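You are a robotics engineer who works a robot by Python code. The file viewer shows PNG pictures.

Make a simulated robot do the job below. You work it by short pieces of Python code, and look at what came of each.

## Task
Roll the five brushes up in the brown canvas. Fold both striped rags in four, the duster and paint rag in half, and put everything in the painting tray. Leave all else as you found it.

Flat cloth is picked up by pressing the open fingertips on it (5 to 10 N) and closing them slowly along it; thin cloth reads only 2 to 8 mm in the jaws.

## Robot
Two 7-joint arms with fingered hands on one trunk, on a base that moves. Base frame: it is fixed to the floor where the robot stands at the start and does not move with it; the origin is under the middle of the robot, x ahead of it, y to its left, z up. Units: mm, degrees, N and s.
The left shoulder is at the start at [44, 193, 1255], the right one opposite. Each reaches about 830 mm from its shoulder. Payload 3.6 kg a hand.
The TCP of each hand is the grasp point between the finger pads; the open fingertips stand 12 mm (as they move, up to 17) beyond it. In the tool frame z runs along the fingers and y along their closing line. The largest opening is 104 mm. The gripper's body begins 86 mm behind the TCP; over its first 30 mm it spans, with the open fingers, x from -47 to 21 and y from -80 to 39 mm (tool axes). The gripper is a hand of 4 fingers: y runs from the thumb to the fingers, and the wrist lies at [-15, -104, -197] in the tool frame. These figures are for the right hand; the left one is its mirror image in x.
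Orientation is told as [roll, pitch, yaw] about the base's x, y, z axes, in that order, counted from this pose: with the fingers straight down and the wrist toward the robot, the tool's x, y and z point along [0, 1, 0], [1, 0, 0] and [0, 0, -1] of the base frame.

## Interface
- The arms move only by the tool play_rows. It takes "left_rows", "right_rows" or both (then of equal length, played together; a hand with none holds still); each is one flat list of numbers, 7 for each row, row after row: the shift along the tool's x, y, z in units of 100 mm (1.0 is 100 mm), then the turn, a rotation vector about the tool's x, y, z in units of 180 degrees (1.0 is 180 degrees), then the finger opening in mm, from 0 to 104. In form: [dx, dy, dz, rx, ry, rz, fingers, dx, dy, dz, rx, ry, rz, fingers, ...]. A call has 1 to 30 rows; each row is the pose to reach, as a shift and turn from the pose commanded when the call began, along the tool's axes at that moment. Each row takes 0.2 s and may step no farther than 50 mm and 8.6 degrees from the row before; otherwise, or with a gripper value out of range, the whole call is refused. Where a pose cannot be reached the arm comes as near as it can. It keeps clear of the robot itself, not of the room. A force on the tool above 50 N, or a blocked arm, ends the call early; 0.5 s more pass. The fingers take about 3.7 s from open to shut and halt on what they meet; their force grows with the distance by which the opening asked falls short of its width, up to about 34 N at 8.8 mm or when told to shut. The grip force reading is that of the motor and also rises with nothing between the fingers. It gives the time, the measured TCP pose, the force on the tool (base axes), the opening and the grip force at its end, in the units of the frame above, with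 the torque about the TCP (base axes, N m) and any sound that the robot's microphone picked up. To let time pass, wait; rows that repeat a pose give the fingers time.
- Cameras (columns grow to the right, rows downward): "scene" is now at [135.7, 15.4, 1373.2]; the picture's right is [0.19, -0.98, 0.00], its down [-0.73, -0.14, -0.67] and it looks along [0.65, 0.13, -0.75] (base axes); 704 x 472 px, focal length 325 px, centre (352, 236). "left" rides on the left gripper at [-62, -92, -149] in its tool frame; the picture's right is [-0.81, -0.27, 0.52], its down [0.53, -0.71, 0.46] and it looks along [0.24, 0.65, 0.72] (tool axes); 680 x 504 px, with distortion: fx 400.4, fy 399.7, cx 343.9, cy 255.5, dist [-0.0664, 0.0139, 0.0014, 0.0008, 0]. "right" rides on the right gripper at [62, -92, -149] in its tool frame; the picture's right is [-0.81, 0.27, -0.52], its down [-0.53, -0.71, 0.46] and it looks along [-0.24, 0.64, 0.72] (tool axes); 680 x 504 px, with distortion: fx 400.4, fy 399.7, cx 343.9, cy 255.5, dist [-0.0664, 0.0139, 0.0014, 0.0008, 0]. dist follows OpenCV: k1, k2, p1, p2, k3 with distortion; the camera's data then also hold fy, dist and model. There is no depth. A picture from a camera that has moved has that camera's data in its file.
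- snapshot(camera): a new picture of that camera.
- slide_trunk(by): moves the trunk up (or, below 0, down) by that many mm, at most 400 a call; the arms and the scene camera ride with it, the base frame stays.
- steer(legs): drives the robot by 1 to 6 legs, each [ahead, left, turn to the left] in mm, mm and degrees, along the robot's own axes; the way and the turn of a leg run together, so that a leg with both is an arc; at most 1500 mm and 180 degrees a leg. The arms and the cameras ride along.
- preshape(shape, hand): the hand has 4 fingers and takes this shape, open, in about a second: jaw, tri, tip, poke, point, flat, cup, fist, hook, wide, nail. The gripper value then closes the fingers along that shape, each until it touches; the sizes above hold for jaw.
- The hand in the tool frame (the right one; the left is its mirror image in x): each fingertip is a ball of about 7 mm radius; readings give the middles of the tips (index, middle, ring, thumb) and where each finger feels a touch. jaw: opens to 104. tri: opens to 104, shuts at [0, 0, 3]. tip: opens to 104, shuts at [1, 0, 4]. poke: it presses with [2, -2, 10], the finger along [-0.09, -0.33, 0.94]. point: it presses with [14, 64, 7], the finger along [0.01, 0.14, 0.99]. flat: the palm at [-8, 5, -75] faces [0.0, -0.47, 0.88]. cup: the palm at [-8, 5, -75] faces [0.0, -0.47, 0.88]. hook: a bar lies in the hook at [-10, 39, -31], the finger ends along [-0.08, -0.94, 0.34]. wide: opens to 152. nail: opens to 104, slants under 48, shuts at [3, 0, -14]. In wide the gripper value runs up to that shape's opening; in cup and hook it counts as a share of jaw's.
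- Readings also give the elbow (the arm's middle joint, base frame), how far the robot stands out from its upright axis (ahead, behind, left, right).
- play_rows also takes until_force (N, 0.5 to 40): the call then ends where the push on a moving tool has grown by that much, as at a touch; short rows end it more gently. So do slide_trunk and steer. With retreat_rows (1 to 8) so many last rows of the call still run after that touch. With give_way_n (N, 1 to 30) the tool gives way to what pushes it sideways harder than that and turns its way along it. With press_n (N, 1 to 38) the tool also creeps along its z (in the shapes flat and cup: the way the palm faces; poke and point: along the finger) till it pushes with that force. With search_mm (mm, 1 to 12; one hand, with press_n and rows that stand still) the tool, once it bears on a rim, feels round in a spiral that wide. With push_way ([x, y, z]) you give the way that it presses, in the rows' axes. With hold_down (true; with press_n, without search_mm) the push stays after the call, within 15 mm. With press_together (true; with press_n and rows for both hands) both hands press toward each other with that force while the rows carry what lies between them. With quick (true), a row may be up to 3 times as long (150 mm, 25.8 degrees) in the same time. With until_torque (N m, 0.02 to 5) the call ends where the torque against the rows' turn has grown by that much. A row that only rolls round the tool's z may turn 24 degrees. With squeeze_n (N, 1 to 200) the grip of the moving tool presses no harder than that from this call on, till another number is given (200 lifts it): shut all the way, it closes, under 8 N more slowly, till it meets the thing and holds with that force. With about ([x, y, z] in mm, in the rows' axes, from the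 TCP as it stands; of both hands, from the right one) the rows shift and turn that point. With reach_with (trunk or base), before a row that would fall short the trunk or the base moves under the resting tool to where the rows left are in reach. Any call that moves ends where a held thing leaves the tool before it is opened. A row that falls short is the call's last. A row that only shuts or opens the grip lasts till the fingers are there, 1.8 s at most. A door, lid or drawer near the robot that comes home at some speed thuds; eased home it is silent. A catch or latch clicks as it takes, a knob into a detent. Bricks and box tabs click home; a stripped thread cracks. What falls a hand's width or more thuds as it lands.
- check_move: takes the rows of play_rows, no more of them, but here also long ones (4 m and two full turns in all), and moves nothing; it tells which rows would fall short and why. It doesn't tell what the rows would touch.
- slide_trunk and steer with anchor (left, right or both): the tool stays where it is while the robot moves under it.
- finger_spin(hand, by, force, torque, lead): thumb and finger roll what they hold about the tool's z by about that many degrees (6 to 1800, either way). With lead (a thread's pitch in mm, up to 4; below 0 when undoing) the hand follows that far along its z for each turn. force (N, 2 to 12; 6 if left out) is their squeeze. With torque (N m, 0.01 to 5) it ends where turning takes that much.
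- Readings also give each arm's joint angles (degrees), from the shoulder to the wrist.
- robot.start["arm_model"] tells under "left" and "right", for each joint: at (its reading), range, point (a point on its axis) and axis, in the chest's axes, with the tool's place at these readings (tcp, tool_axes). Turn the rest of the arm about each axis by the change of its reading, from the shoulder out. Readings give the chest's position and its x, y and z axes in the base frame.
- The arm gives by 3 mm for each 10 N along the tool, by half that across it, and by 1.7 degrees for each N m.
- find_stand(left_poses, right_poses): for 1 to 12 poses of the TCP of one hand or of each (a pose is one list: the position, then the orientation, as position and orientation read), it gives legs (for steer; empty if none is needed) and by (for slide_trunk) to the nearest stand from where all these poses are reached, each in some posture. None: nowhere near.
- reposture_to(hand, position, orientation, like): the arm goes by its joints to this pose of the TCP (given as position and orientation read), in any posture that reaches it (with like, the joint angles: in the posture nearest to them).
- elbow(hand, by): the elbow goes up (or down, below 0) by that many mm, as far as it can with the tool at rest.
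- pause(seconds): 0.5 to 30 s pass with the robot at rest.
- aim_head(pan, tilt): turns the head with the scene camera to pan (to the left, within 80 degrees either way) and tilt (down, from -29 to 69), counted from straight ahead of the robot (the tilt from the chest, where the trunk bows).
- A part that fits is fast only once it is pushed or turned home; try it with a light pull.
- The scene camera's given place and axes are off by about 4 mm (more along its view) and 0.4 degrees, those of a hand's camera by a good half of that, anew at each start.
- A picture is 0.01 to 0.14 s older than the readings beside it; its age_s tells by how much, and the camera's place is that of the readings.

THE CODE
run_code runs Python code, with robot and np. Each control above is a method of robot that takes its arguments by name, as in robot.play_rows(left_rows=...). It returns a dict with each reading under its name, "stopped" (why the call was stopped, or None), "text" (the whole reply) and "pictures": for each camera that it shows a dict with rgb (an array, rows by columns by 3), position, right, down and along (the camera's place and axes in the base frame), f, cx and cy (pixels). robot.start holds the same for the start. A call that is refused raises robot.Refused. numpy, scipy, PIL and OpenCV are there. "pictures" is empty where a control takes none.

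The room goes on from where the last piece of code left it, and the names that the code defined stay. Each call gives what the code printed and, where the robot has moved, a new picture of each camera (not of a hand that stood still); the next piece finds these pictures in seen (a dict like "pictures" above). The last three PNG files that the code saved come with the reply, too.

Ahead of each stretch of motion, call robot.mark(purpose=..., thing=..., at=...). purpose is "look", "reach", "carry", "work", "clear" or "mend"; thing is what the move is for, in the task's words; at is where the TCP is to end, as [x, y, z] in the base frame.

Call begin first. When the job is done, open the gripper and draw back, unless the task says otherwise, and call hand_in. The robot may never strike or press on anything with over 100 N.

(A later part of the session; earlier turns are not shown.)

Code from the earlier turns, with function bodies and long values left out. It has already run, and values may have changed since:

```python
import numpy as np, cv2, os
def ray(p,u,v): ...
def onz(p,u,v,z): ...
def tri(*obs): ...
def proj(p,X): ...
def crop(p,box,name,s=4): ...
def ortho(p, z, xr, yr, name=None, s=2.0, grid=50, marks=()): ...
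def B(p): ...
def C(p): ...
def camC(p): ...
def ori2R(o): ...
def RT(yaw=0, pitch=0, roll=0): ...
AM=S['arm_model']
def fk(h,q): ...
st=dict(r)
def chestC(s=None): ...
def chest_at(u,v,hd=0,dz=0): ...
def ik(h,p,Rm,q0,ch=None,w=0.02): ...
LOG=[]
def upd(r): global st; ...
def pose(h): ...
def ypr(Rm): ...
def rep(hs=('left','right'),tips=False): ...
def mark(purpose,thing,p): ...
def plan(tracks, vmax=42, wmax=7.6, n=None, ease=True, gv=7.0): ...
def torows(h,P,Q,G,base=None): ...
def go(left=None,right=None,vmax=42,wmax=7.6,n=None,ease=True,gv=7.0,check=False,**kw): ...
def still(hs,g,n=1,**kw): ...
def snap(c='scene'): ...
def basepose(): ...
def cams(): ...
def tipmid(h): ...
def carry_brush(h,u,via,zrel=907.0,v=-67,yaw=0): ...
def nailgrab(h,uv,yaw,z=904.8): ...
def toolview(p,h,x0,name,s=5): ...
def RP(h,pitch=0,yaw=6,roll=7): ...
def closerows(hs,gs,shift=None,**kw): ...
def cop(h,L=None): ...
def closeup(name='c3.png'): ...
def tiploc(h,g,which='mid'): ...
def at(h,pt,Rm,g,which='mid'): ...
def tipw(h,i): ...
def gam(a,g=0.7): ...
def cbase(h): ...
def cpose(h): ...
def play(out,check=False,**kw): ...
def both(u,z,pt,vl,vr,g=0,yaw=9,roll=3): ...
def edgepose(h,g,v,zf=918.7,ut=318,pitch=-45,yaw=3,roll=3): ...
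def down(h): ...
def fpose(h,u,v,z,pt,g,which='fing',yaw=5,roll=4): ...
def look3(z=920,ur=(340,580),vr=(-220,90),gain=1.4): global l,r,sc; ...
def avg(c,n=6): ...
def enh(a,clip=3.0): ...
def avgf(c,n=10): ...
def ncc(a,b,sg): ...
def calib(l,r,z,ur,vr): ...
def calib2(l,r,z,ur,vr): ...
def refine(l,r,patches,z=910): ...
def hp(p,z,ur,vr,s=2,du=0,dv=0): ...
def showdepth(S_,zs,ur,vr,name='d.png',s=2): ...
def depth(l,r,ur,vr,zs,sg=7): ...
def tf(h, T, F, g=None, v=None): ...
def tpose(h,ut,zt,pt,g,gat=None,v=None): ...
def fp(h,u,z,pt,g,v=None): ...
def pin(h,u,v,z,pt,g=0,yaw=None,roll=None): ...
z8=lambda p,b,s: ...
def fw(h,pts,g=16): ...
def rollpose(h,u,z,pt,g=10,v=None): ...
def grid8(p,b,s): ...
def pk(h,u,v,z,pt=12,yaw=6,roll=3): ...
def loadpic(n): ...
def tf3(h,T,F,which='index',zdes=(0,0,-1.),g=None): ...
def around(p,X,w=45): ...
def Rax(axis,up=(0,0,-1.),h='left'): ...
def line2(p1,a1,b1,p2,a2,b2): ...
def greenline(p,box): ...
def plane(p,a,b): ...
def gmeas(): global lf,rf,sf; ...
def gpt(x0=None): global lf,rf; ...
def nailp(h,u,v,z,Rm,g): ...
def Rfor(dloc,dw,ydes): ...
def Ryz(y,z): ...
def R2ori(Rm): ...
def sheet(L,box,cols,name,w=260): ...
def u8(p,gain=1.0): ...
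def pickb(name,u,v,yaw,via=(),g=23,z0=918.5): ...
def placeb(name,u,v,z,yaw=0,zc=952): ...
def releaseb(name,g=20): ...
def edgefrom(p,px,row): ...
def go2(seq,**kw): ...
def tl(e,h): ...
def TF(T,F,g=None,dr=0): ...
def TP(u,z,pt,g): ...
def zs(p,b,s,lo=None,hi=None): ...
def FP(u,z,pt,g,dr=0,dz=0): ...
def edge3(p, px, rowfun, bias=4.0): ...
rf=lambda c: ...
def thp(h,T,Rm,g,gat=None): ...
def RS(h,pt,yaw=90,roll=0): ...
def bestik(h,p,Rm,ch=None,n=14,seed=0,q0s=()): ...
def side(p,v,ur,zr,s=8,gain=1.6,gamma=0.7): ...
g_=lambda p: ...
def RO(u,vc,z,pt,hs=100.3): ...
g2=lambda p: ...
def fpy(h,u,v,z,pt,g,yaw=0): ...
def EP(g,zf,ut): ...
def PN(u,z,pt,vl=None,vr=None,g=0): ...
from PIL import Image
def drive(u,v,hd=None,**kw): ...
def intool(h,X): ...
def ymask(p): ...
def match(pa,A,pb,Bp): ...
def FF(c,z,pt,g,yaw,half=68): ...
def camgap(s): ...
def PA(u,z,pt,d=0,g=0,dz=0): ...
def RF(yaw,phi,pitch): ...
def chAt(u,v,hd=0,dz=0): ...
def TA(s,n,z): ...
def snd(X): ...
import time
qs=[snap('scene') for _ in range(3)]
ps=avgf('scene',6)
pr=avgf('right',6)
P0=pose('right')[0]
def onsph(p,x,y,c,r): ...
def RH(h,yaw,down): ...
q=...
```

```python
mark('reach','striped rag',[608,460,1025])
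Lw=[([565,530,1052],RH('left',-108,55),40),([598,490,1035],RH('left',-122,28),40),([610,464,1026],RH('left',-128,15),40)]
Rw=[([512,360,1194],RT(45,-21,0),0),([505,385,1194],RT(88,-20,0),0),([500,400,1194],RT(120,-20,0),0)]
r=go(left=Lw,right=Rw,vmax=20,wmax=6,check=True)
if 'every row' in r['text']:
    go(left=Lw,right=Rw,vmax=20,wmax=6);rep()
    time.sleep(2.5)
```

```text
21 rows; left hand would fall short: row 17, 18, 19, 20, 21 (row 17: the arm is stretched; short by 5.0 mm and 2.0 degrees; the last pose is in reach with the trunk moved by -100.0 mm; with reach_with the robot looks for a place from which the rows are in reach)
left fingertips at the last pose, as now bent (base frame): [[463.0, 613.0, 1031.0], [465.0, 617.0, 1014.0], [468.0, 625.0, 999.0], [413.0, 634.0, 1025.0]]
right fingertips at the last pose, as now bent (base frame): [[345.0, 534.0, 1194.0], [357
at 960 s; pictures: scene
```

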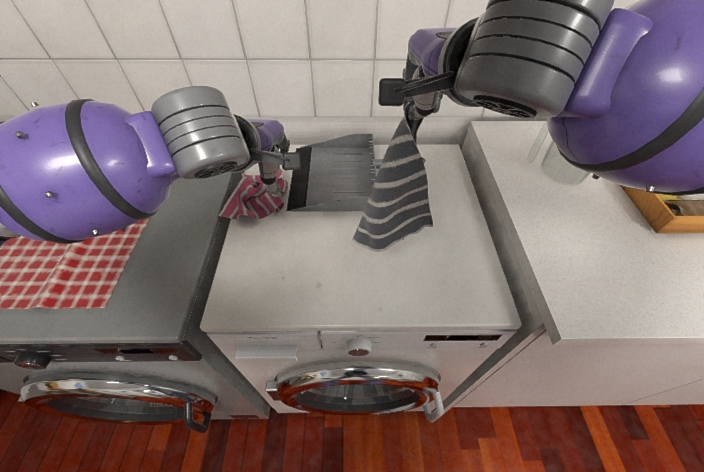

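```python
mark('reach','striped rag',[560,464,1026])
Lw=[([545,535,1052],RH('left',-106,55),40),([555,495,1035],RH('left',-118,28),40),([558,468,1026],RH('left',-123,15),40)]
Rw=[([495,360,1194],RT(45,-21,0),0),([468,385,1194],RT(88,-20,0),0),([452,400,1194],RT(120,-20,0),0)]
r=go(left=Lw,right=Rw,vmax=20,wmax=6,check=True)
if 'every row' in r['text']:
    go(left=Lw,right=Rw,vmax=20,wmax=6);rep()
    time.sleep(2.5)
```

```text
21 rows; every row is in reach
left fingertips at the last pose, as now bent (base frame): [[414.0, 603.0, 1031.0], [415.0, 607.0, 1014.0], [417.0, 615.0, 999.0], [361.0, 620.0, 1025.0]]
right fingertips at the last pose, as now bent (base frame): [[299.0, 520.0, 1194.0], [312.0, 530.0, 1195.0], [325.0, 542.0, 1195.0], [312.0, 516.0, 1193.0]]
t 964.5 stopped: None
  left [ 558.1  468.3 1026.1] ypr [-32.8   0.  -75.1] w 37.8 gf 0.1 F [2.  0.9 0.2] q [58, 23, -47, 43, 129, -73, -17] elb [ 298.  715. 1137.]
  right [ 452.7  400.1 1194.7] ypr [120.  -20.3   0.2] w 5.6 gf 13.9 F [0.6 0.3 0.1] q [84, 30, -60, 81, 128, -89, -66] elb [ 335.   92. 1255.]
  extra {"left joints allow a turn about the tool's z of": [10.0, -90.0], "right joints allow a turn about the tool's z of": [260.0, -100.0]}
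at 965 s; pictures: scene, right, left
```

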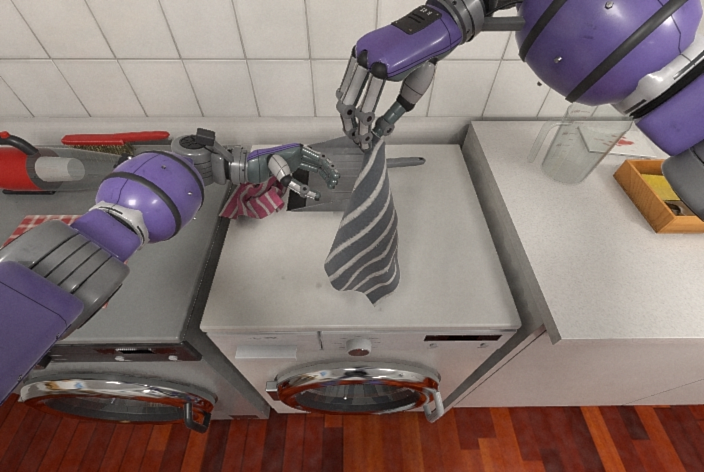

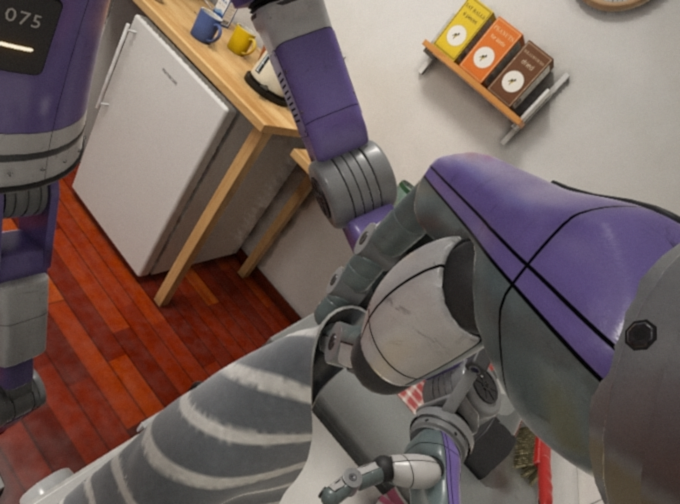

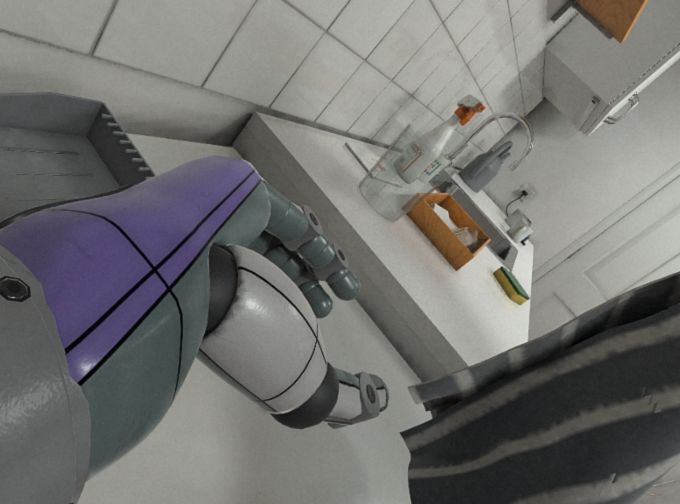

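```python
ps=avgf('scene',6);pl=avgf('left',6);pr=avgf('right',6)
Image.fromarray(grid8(pl,(360,250,680,504),4)).save('a.png')
Image.fromarray(grid8(ps,(290,120,430,315),6)).save('b.png')
Image.fromarray(grid8(pr,(0,280,400,504),3)).save('c.png')
for x,y in[(410,388),(401,433)]:
    o,d=ray(pl,x,y);print(x,y,[(o+d*t).round().tolist() for t in(200,230,260,290)],[np.linalg.norm(o+d*t-pose('right')[0]).round() for t in(200,230,260,290)])
    print(proj(ps,np.array([o+d*t for t in(200,230,260,290)])).round(),proj(pr,np.array([o+d*t for t in(200,230,260,290)])).round())
```

```text
410 388 [[518.0, 454.0, 1025.0], [514.0, 428.0, 1010.0], [509.0, 403.0, 996.0], [505.0, 377.0, 981.0]] [np.float64(190.0), np.float64(196.0), np.float64(207.0), np.float64(221.0)]
[[332. 202.]
 [347. 210.]
 [362. 217.]
 [376. 225.]] [[303. 506.]
 [269. 533.]
 [230. 562.]
 [189. 594.]]
401 433 [[506.0, 465.0, 1013.0], [499.0, 441.0, 996.0], [493.0, 416.0, 979.0], [487.0, 392.0, 963.0]] [np.float64(200.0), np.float64(208.0), np.float64(220.0), np.float64(234.0)]
[[326. 212.]
 [340. 221.]
 [354. 230.]
 [368. 239.]] [[292. 489.]
 [258. 511.]
 [221. 535.]
 [181. 559.]]
at 969 s; pictures: a.png, b.png, c.png
```

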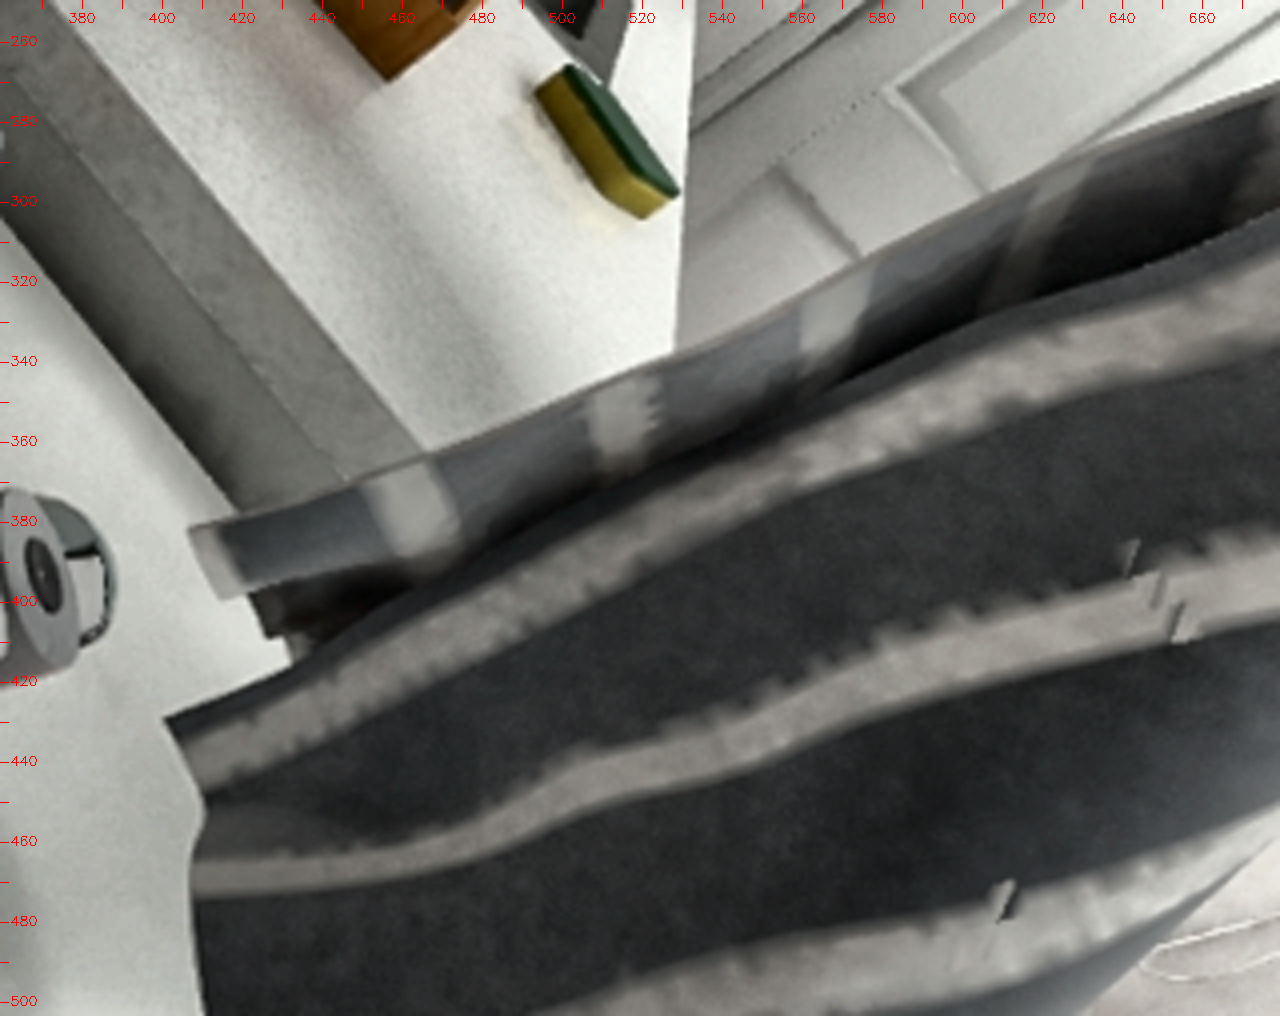

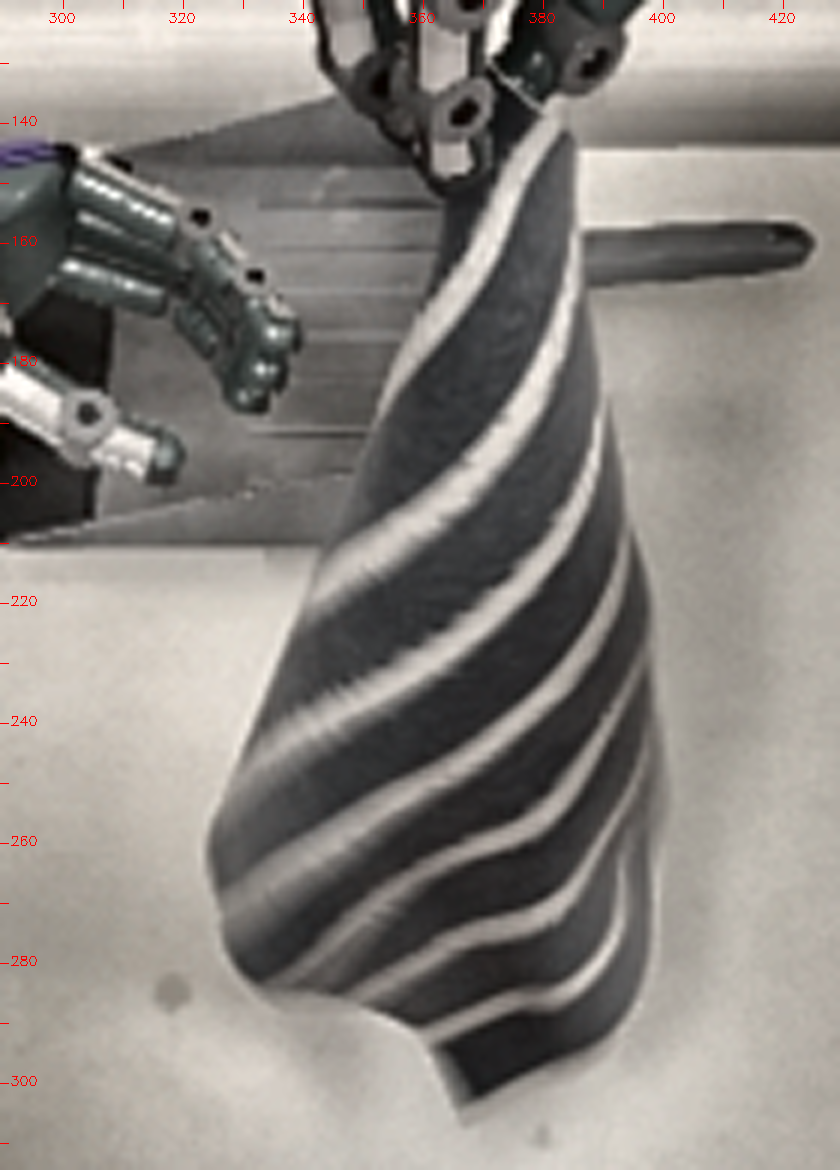

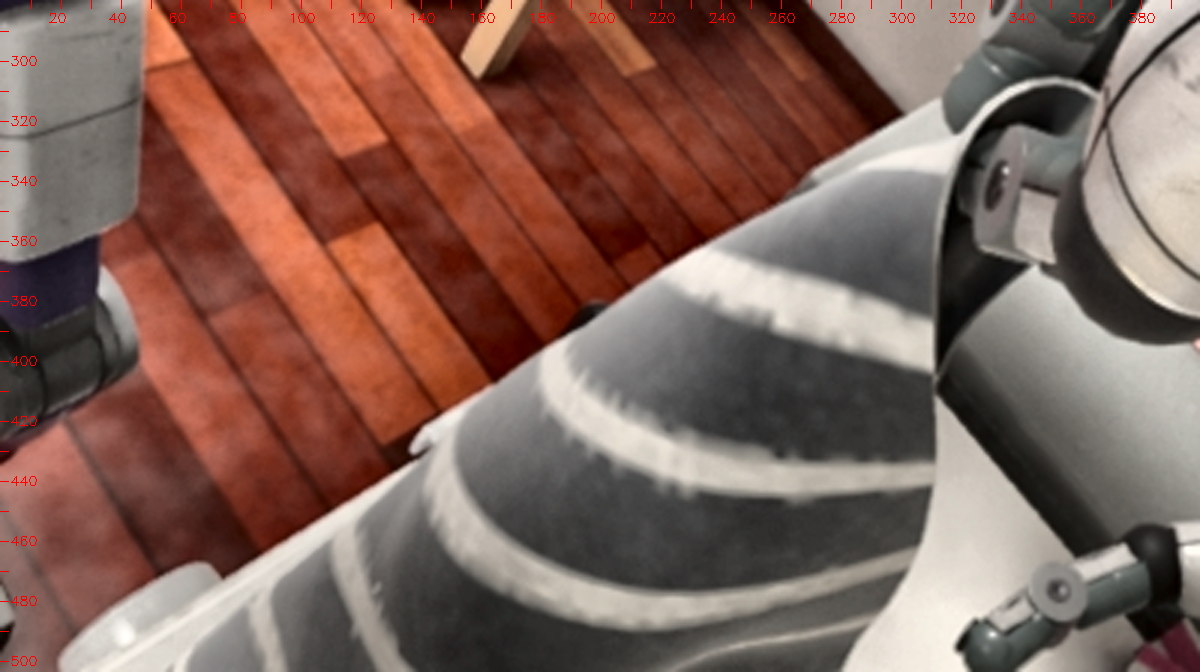

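```python
pl=snap('left');pr=snap('right');ps=snap('scene')
Image.fromarray(grid8(pl,(360,250,680,504),4)).save('a.png')
Image.fromarray(grid8(pr,(220,290,380,504),5)).save('b.png')
print(st['clock'])
E=[tri((pr,*a),(pl,*b)) for a,b in[((311,438),(677,273)),((305,465),(626,290)),((297,485),(569,318))]];print(E)
```

```text
964.5
[(array([ 479.9,  393.1, 1144.3]), [0.6, 0.6]), (array([ 488.3,  398.5, 1122.3]), [0.0, 0.0]), (array([ 495.1,  408.4, 1094.4]), [0.5, 0.5])]
at 969 s; pictures: a.png, b.png
```

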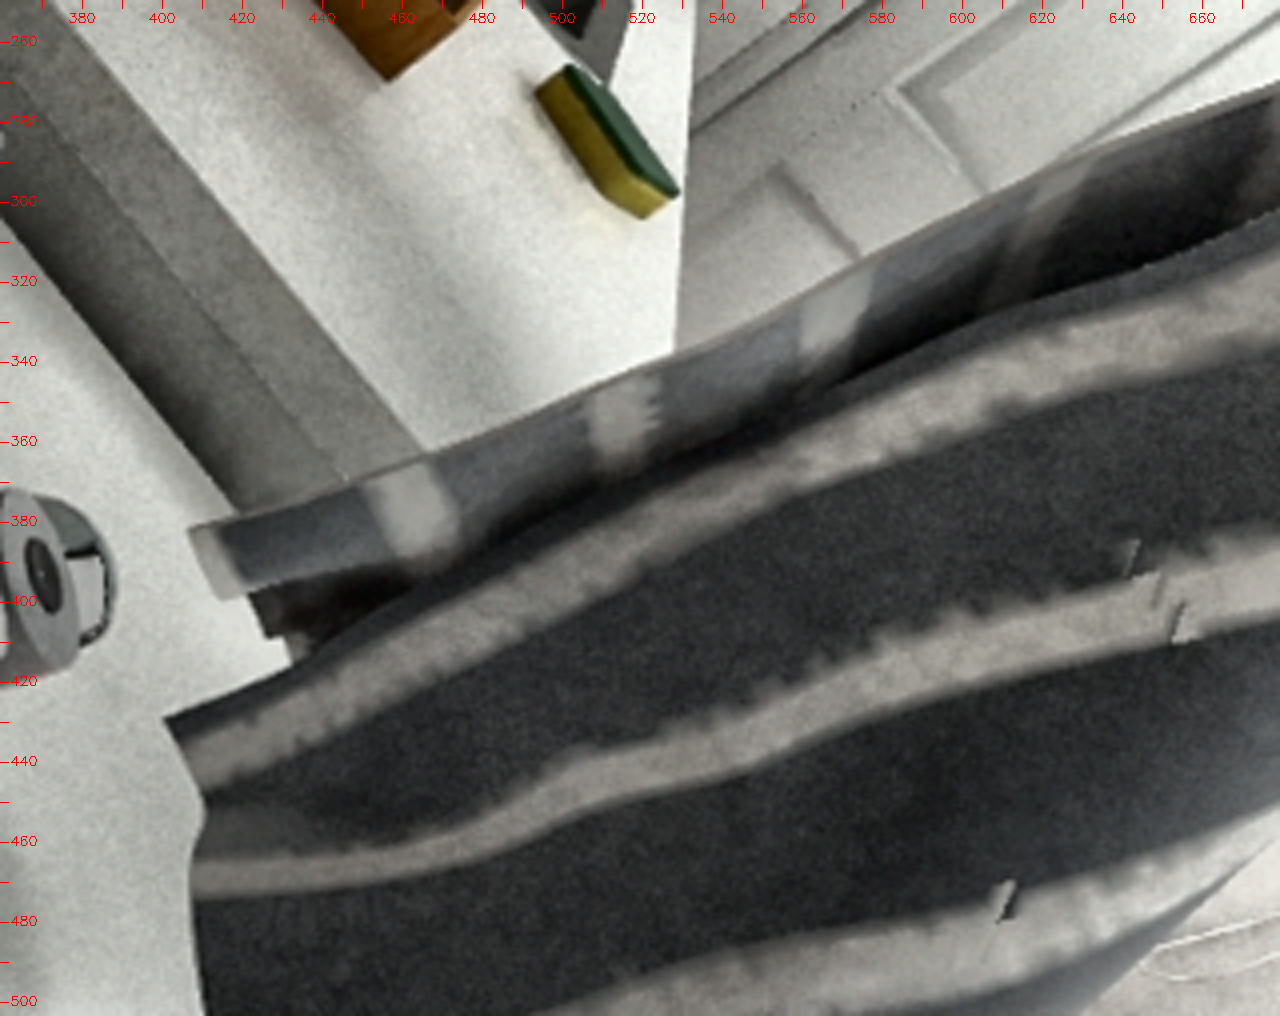

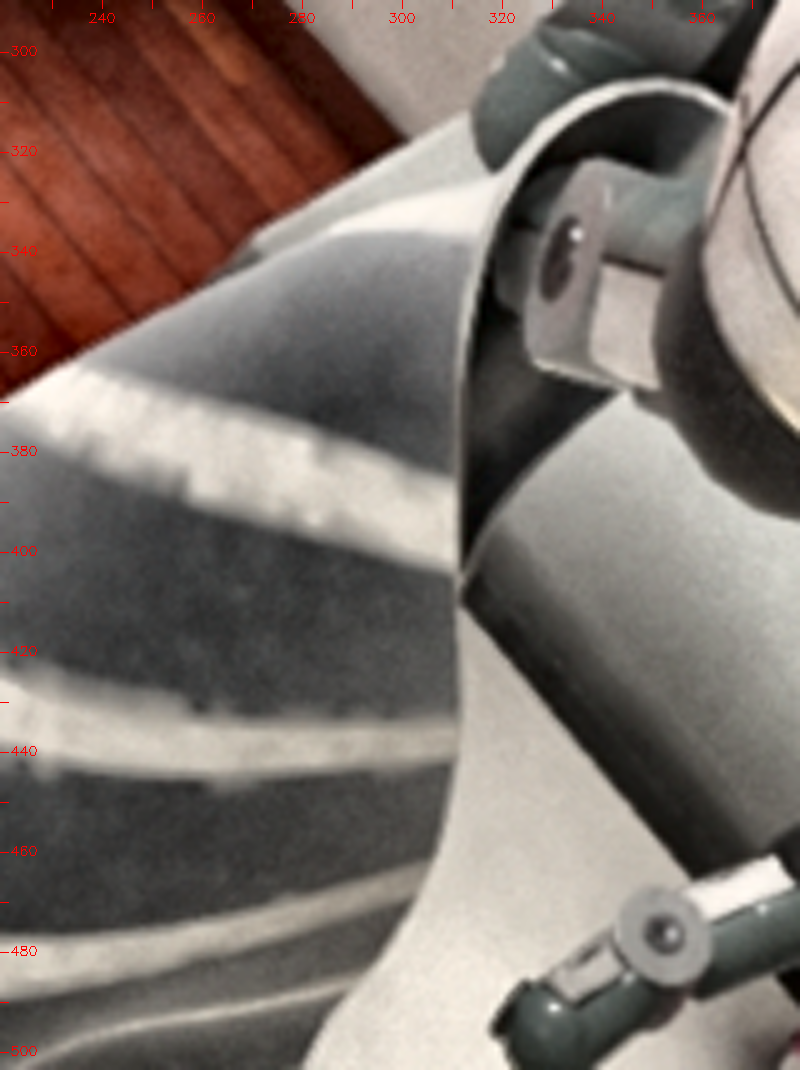

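```python
from scipy.optimize import least_squares
pts=[(677,273),(626,290),(569,318),(514,346),(458,367),(407,381)];rays=[ray(pl,*x) for x in pts]
def f(t):
    X=np.array([o+d*k for (o,d),k in zip(rays,t)])
    return np.r_[(X[:3]-np.array([e[0] for e in E])).ravel()/3,(np.linalg.norm(np.diff(X,axis=0),axis=1)-np.array([30.3]*4+[31]))/0.7,(np.diff(X,2,axis=0)).ravel()/4]
s=least_squares(f,[230]*6);X=np.array([o+d*k for (o,d),k in zip(rays,s.x)]);print(X.round(1),s.x.round(),np.linalg.norm(np.diff(X,axis=0),axis=1))
# B: near edge about 235 mm below the pinch
o,d=ray(pl,400,429)
for t in(200,220,240,260,280): Y=o+d*t;print(t,Y.round(),np.linalg.norm(Y-pose('right')[0]).round(),proj(ps,Y[None]).round())
for x,y in[(409,467),(411,504)]:
    o,d=ray(pl,x,y);print([( (o+d*t).round().tolist(),proj(ps,(o+d*t)[None]).round().tolist()) for t in(200,230,260)])
print(pl['position'])
```

```text
[[ 478.2  385.2 1144.9]
 [ 488.9  400.7 1122.3]
 [ 495.1  410.5 1094.7]
 [ 500.2  418.  1066.5]
 [ 507.7  421.9 1037.3]
 [ 516.7  421.9 1007.8]] [251. 233. 223. 221. 225. 236.] [29.36169058 29.99335008 29.58180006 30.45412387 30.76727191]
200 [ 507.  464. 1013.] 200.0 [[326. 211.]]
220 [ 503.  448. 1002.] 205.0 [[336. 217.]]
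240 [499. 432. 991.] 211.0 [[345. 223.]]
260 [495. 415. 980.] 219.0 [[355. 229.]]
280 [491. 399. 969.] 229.0 [[364. 235.]]
[([493.0, 471.0, 1009.0], [[322.0, 219.0]]), ([485.0, 448.0, 992.0], [[336.0, 229.0]]), ([477.0, 425.0, 975.0], [[350.0, 239.0]])]
[([482.0, 479.0, 1004.0], [[317.0, 226.0]]), ([473.0, 457.0, 987.0], [[330.0, 237.0]]), ([463.0, 435.0, 969.0], [[343.0, 248.0]])]
[ 548.36015964  625.59512891 1123.6       ]
at 969 s; pictures: none, as the robot has not moved
```

```python
plB=pl
RL=RH('left',-123,15);zl=RL[:,2];yl=RL[:,1]
Ed=np.array([510.8,422,1027.])
mark('reach','striped rag',Ed+16*zl+7*yl)
go(left=[(Ed-24*zl+7*yl,RL,24)],vmax=14,gv=5);rep(['left'],tips=True)
time.sleep(1)
pl=avgf('left',4);ps=avgf('scene',4);pr=avgf('right',4)
Image.fromarray(grid8(pl,(300,220,620,504),4)).save('a.png')
```

```text
t 970.0 stopped: None
  left [ 529.   437.3 1033.1] ypr [-32.9   0.2 -75. ] w 22.8 gf 0.2 F [1.9 1.1 0.1] q [53, 28, -50, 61, 130, -63, -11] elb [ 275.  738. 1123.]
    tips [[-6.2, 16.1, 3.6], [10.4, 18.9, 2.5], [28.8, 20.9, -0.2], [-1.0, -15.1, 1.6]] -> [[539.8, 424.2, 1038.1], [545.0, 427.3, 1022.3], [550.6, 432.4, 1005.3], [515.3, 444.0, 1033.7]] {}
  extra {"left joints allow a turn about the tool's z of": [30.0, -110.0]}
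at 970 s; pictures: scene, left, a.png
```

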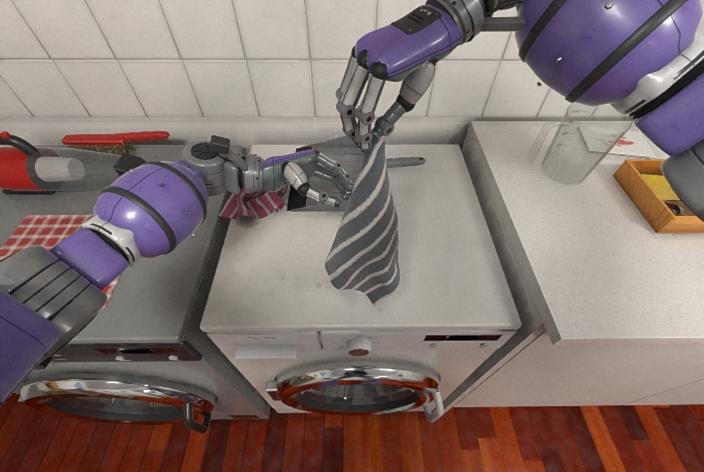

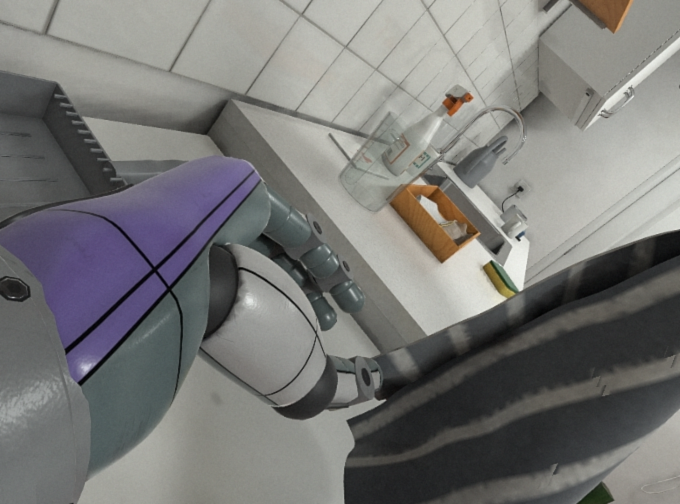

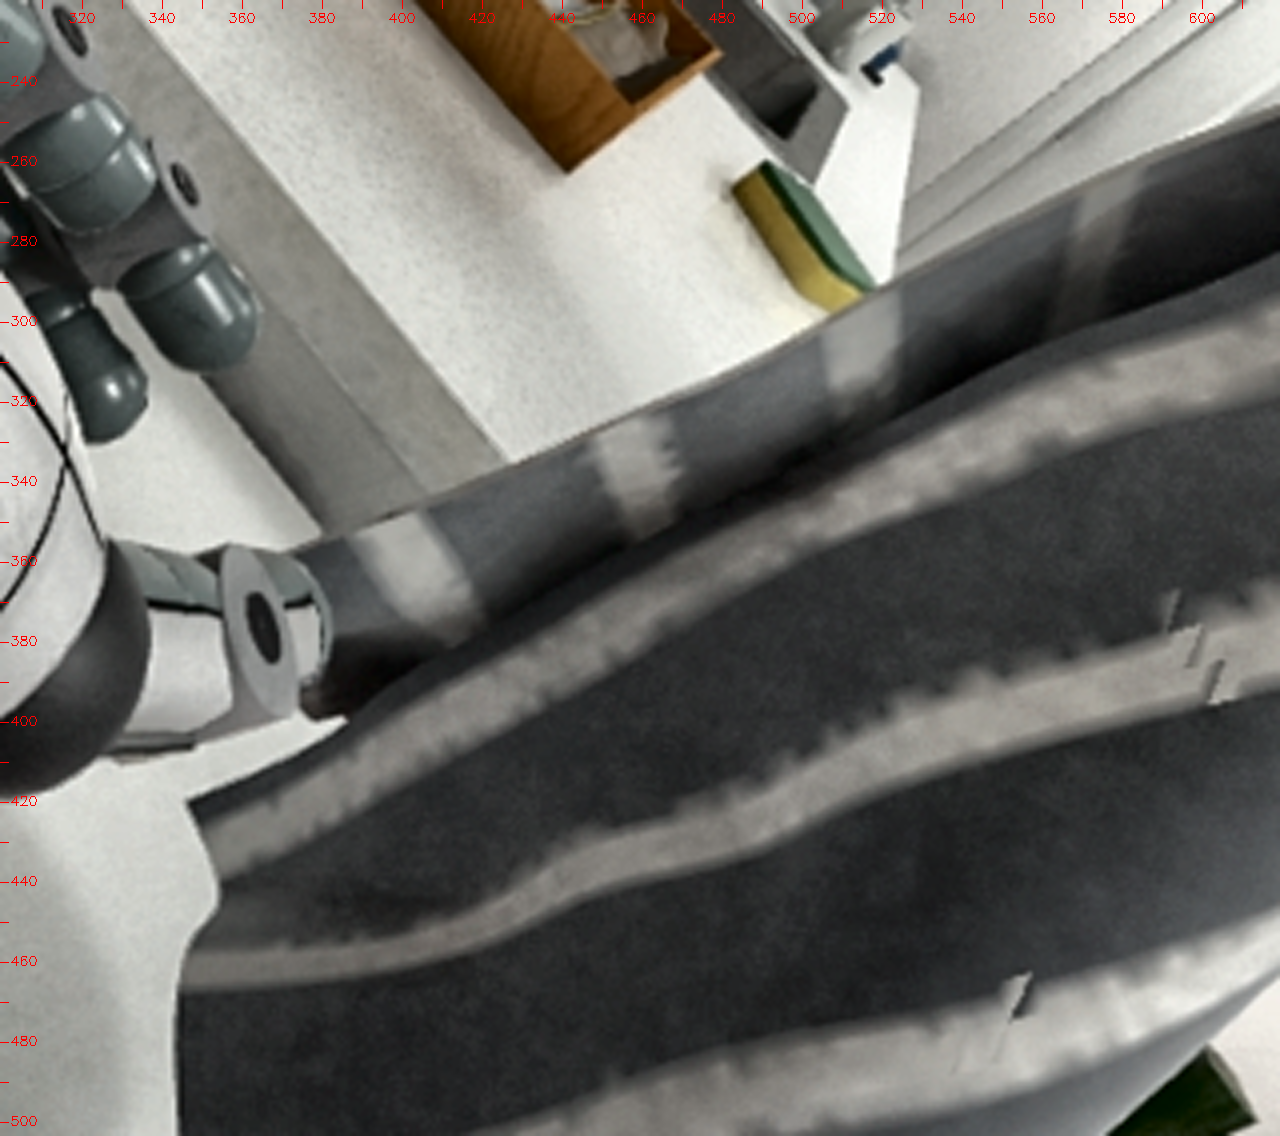

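```python
for k,a,b in[('B',(400.3,429),(346.5,420)),('w6',(457.5,367),(396,350.5)),('w5',(514,345.5),(456,325)),('w4',(569,318),(514,294.5)),('w3',(626,290.5),(577,265.5)),('w6in',(468,389),(413,377)),('stitch',(652,405),(604,390))]:
    X,e=tri((plB,*a),(pl,*b));print(k,X,e,intool('left',X))
```

```text
B [488.7 390.3 963.2] [0.2, 0.2] [51.7 -8.1 77.3]
w6 [ 506.4  414.2 1033.9] [0.1, 0.1] [-8.9 -6.4 30.4]
w5 [ 498.6  409.3 1064.6] [0.4, 0.4] [-40.7 -10.4  30.5]
w4 [ 494.2  406.7 1094.3] [0.1, 0.1] [-70.6 -12.8  27.2]
w3 [ 486.7  393.7 1121.8] [0.3, 0.3] [-101.1  -12.1   34.6]
w6in [ 488.3  394.5 1021.5] [0.2, 0.2] [ -3.8 -10.9  59. ]
stitch [ 442.3  412.1 1097.4] [0.3, 0.3] [-79.6 -59.3  49.3]
at 970 s; pictures: none, as the robot has not moved
```

```python
p0,R0=pose('left');G=p0+R0@np.array([5,-5,45.])
mark('reach','striped rag',G)
go(left=[(p0+R0@np.array([3,-4,20.]),RL,24),(G,RL,22)],vmax=12)
pl=snap('left');Image.fromarray(grid8(pl,(270,220,520,470),4)).save('a.png');rep(['left'],tips=True)
```

```text
t 973.3 stopped: None
  left [ 525.7  441.1 1012.8] ypr [-1.4  0.2 -2.1] w 23.1 gf 0.0 F [ 0.2 -0.7  1.1] q [79, 29, -86, 106, 37, -79, 80] elb [ 330.  740. 1221.]
    tips [[-6.3, 18.7, 4.2], [10.8, 19.0, 4.3], [28.8, 20.9, -0.2], [0.4, -19.8, 3.2]] -> [[538.0, 426.0, 1018.2], [540.5, 428.8, 1001.6], [547.1, 434.6, 985.1], [507.6, 449.7, 1011.4]] {}
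  extra {'left hand out of reach, approached as far as the arm can': 'row 13 (row 13: the arm would meet the other arm; short by 8.0 mm and 2.0 degrees)', "left joints allow a turn about the tool's z of": [160.0, 0.0]}
at 974 s; pictures: scene, left, a.png
```

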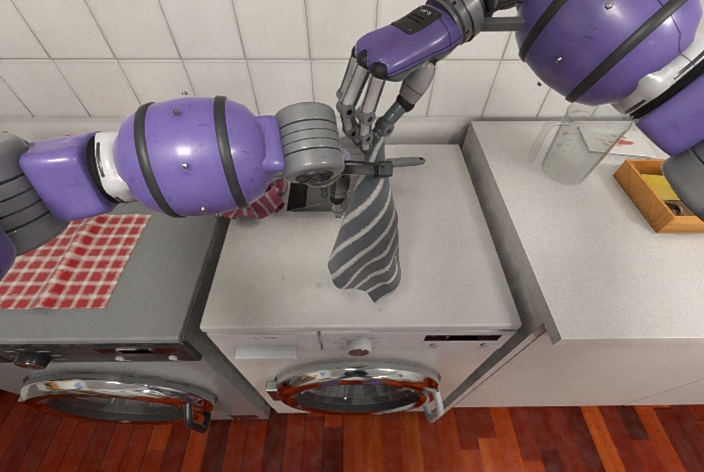

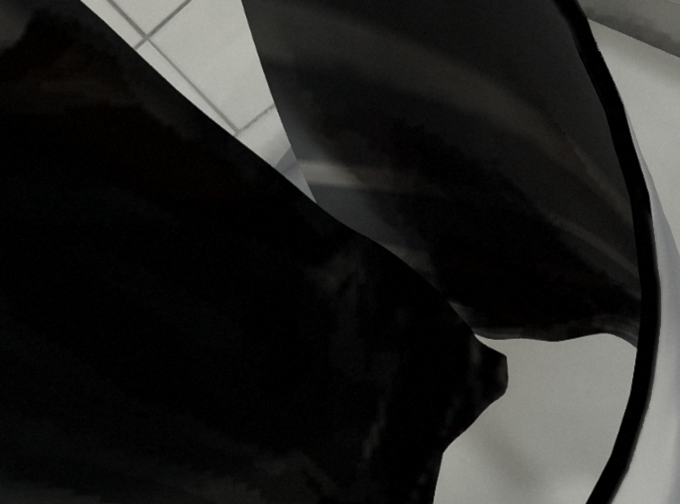

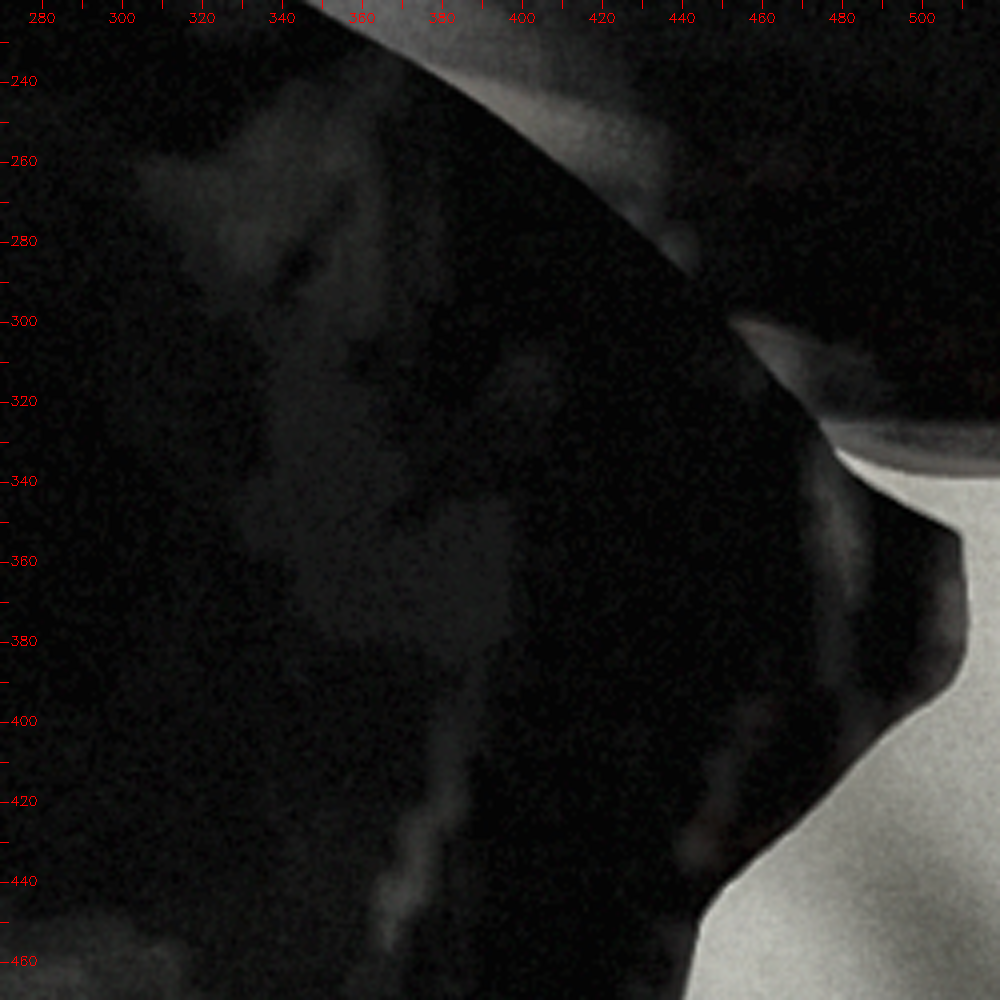

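```python
R0=np.array([[0,1,0],[1,0,0],[0,0,-1.]])
import types,builtins
used=set()
for k,v in list(globals().items()):
    if isinstance(v,types.FunctionType):
        for nme in v.__code__.co_names:
            if nme in globals() and not isinstance(globals()[nme],(types.FunctionType,types.ModuleType,type)): used.add(nme)
print(sorted(used))
rep(tips=True)
print(LOG[-1]['text'][:1500])
```

```text
['A0', 'AM', 'E', 'GR', 'LOG', 'R0', 'RC', 'S', 'T', 'TH', 'VL', 'VR', 'YR', 'dA', 'l', 'lf', 'nA', 'r', 'r_', 'rays', 'robot', 'sc', 'seen', 'sf', 'st', 'x']
t 973.3 stopped: None
  left [ 525.7  441.1 1012.8] ypr [-1.4  0.2 -2.1] w 23.1 gf 0.0 F [ 0.2 -0.7  1.1] q [79, 29, -86, 106, 37, -79, 80] elb [ 330.  740. 1221.]
    tips [[-6.3, 18.7, 4.2], [10.8, 19.0, 4.3], [28.8, 20.9, -0.2], [0.4, -19.8, 3.2]] -> [[544.2, 434.2, 1008.8], [544.9, 451.2, 1008.0], [547.3, 469.3, 1011.9], [505.9, 441.8, 1009.7]] {}
  right [ 452.4  400.3 1194.6] ypr [119.9 -20.3   0.2] w 4.5 gf 12.0 F [0.3 0.  0.1] q [84, 30, -60, 81, 128, -89, -66] elb [ 335.   92. 1255.]
    tips [[6.6, 7.1, 2.8], [-10.4, 8.6, 2.5], [-27.8, 3.2, 1.4], [-0.5, -3.9, 1.1]] -> [[442.9, 403.6, 1194.5], [457.0, 413.2, 1195.2], [474.8, 417.2, 1194.3], [454.5, 397.7, 1192.2]] {}
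  extra {'left hand out of reach, approached as far as the arm can': 'row 13 (row 13: the arm would meet the other arm; short by 8.0 mm and 2.0 degrees)', "left joints allow a turn about the tool's z of": [160.0, 0.0]}
clock: 973.3
left_position: [366.7, 580.0, 1012.8]
left_orientation: [-2.1, 0.2, 16.3]
left_force: [0.4, -0.6, 1.1]
left_moment: [0.07, 0.11, 0.07]
left_gripper_width: 23.1
left_grip_force: 0.0
left_shape: jaw
left_fingertips: [[-6.3, 18.7, 4.2], [10.8, 19.0, 4.3], [28.8, 20.9, -0.2], [0.4, -19.8, 3.2]]
left_joint angles: [79.1, 29.2, -86.1, 106.5, 37.4, -79.2, 79.6]
left_elbow: [89.0, 805.0, 1221.0]
left hand out of reach, approached as far as the arm can: row 13 (row 13: the arm would meet the other arm; short by 8.0 mm and 2.0 degrees)
right_position: [309.3, 518.9, 1194.6]
right_orientation: [0.2, -20.3, 137.6]
right_force: [0.3, 0.1, 0.1]
right_moment: [-0.01, -0.04, 0.05]
right_gripper_width: 4.5
right_grip_force: 12.0
right_shape: jaw
right_fingertips: [[6.6, 7.1, 2.8], [-10.4, 8.6, 2.5], [-27.8, 3.2, 1.4], [-0.5, -3.9, 1.1]]
right_joint angles: [83.5, 30.4, -60.3, 81.1, 128.1, -89.0, -65.6]
right_elbow: [291.0, 189.0, 1255.0]
left joints allow a turn about the tool's z of: [160.0, 0.0]
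trunk travel left (down, up): [-533.0, 3.0]
robot x, y, heading: [-82.9, 415.7, 17.8]
stands out: [560.0, 260.0, 380.0, 410.0]
chest position: [-92.0, 411.6, 1312.8]
chest axes: [[0.9439, 0.3018, -0.1342], [-0.3046, 0.9525, -0.0001], [0.1278, 0.041, 0.9909]]
head pan, tilt: [0.0, 52.0]
at 974 s; pictures: none, as the robot has not moved
```

```python
mark('mend','striped rag',[529,437,1033])
go(left=[([529,437.3,1033],RL,24)],vmax=14,wmax=6.5);rep(tips=True)
time.sleep(2.7)
pl=avgf('left',3);ps=avgf('scene',3);pr=avgf('right',3)
Image.fromarray(grid8(pl,(300,220,620,504),4)).save('a.png')
```

```text
t 976.8 stopped: None
  left [ 528.3  437.  1033.5] ypr [-32.9   0.1 -75.1] w 23.4 gf 0.1 F [1.8 0.9 0.5] q [54, 29, -52, 61, 132, -62, -11] elb [ 275.  743. 1126.]
    tips [[-6.3, 18.7, 4.2], [10.8, 19.0, 4.3], [28.8, 20.9, -0.2], [0.4, -19.8, 3.2]] -> [[540.9, 422.0, 1038.5], [543.4, 425.5, 1021.9], [549.9, 432.0, 1005.7], [510.0, 445.2, 1032.3]] {}
  right [ 452.6  400.  1194.7] ypr [119.9 -20.3   0.2] w 2.1 gf 6.3 F [ 0.3 -0.2 -0.1] q [84, 30, -60, 81, 128, -89, -66] elb [ 334.   91. 1255.]
    tips [[7.0, 7.0, 4.2], [-10.9, 6.8, 3.4], [-27.8, 2.7, 0.7], [-0.9, -5.1, 2.2]] -> [[442.6, 403.5, 1193.2], [458.3, 412.0, 1193.8], [475.3, 416.3, 1194.9], [455.4, 397.0, 1190.9]] {}
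  extra {"left joints allow a turn about the tool's z of": [30.0, -110.0]}
at 981 s; pictures: scene, left, a.png
```

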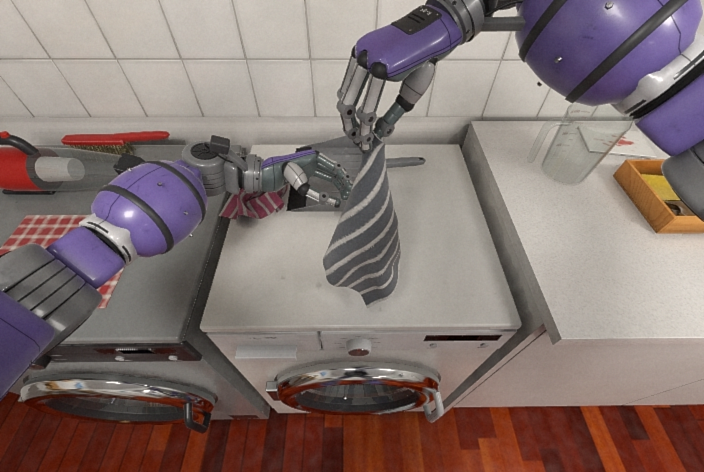

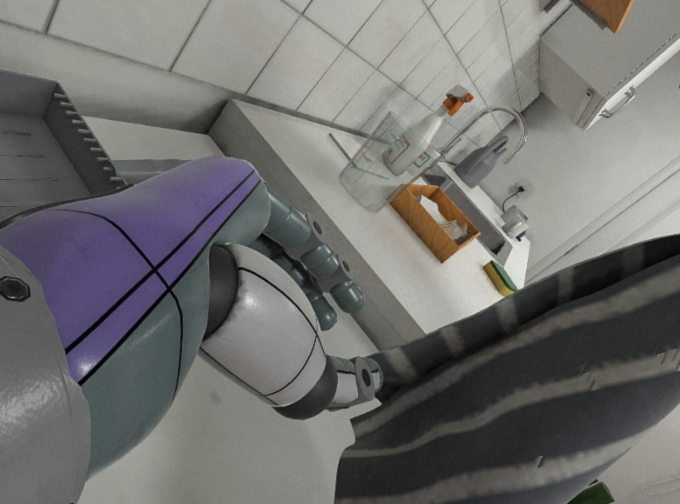

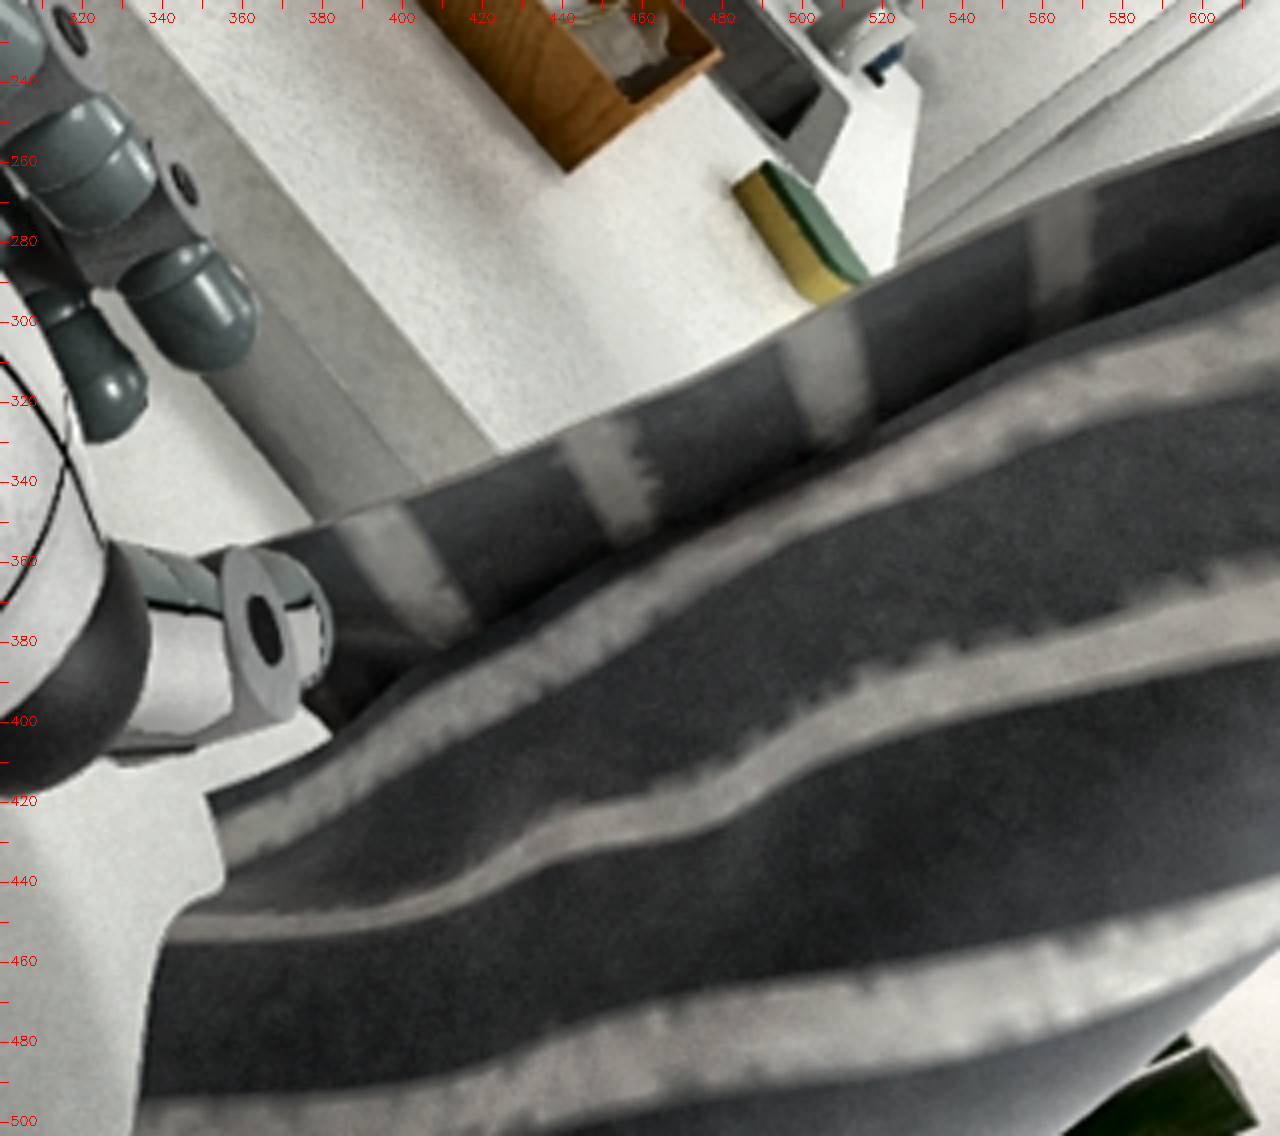

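```python
pl=avgf('left',3);pr=avgf('right',3)
Image.fromarray(grid8(pr,(220,290,400,504),5)).save('b.png');Image.fromarray(grid8(pl,(300,220,680,504),3)).save('a.png')
r=upd(robot.snapshot(camera='scene'));print({k:v for k,v in r.items() if k!='pictures'})
```

```text
{'stopped': None, 'text': 'taken', 'taken': ''}
at 986 s; pictures: b.png, a.png
```

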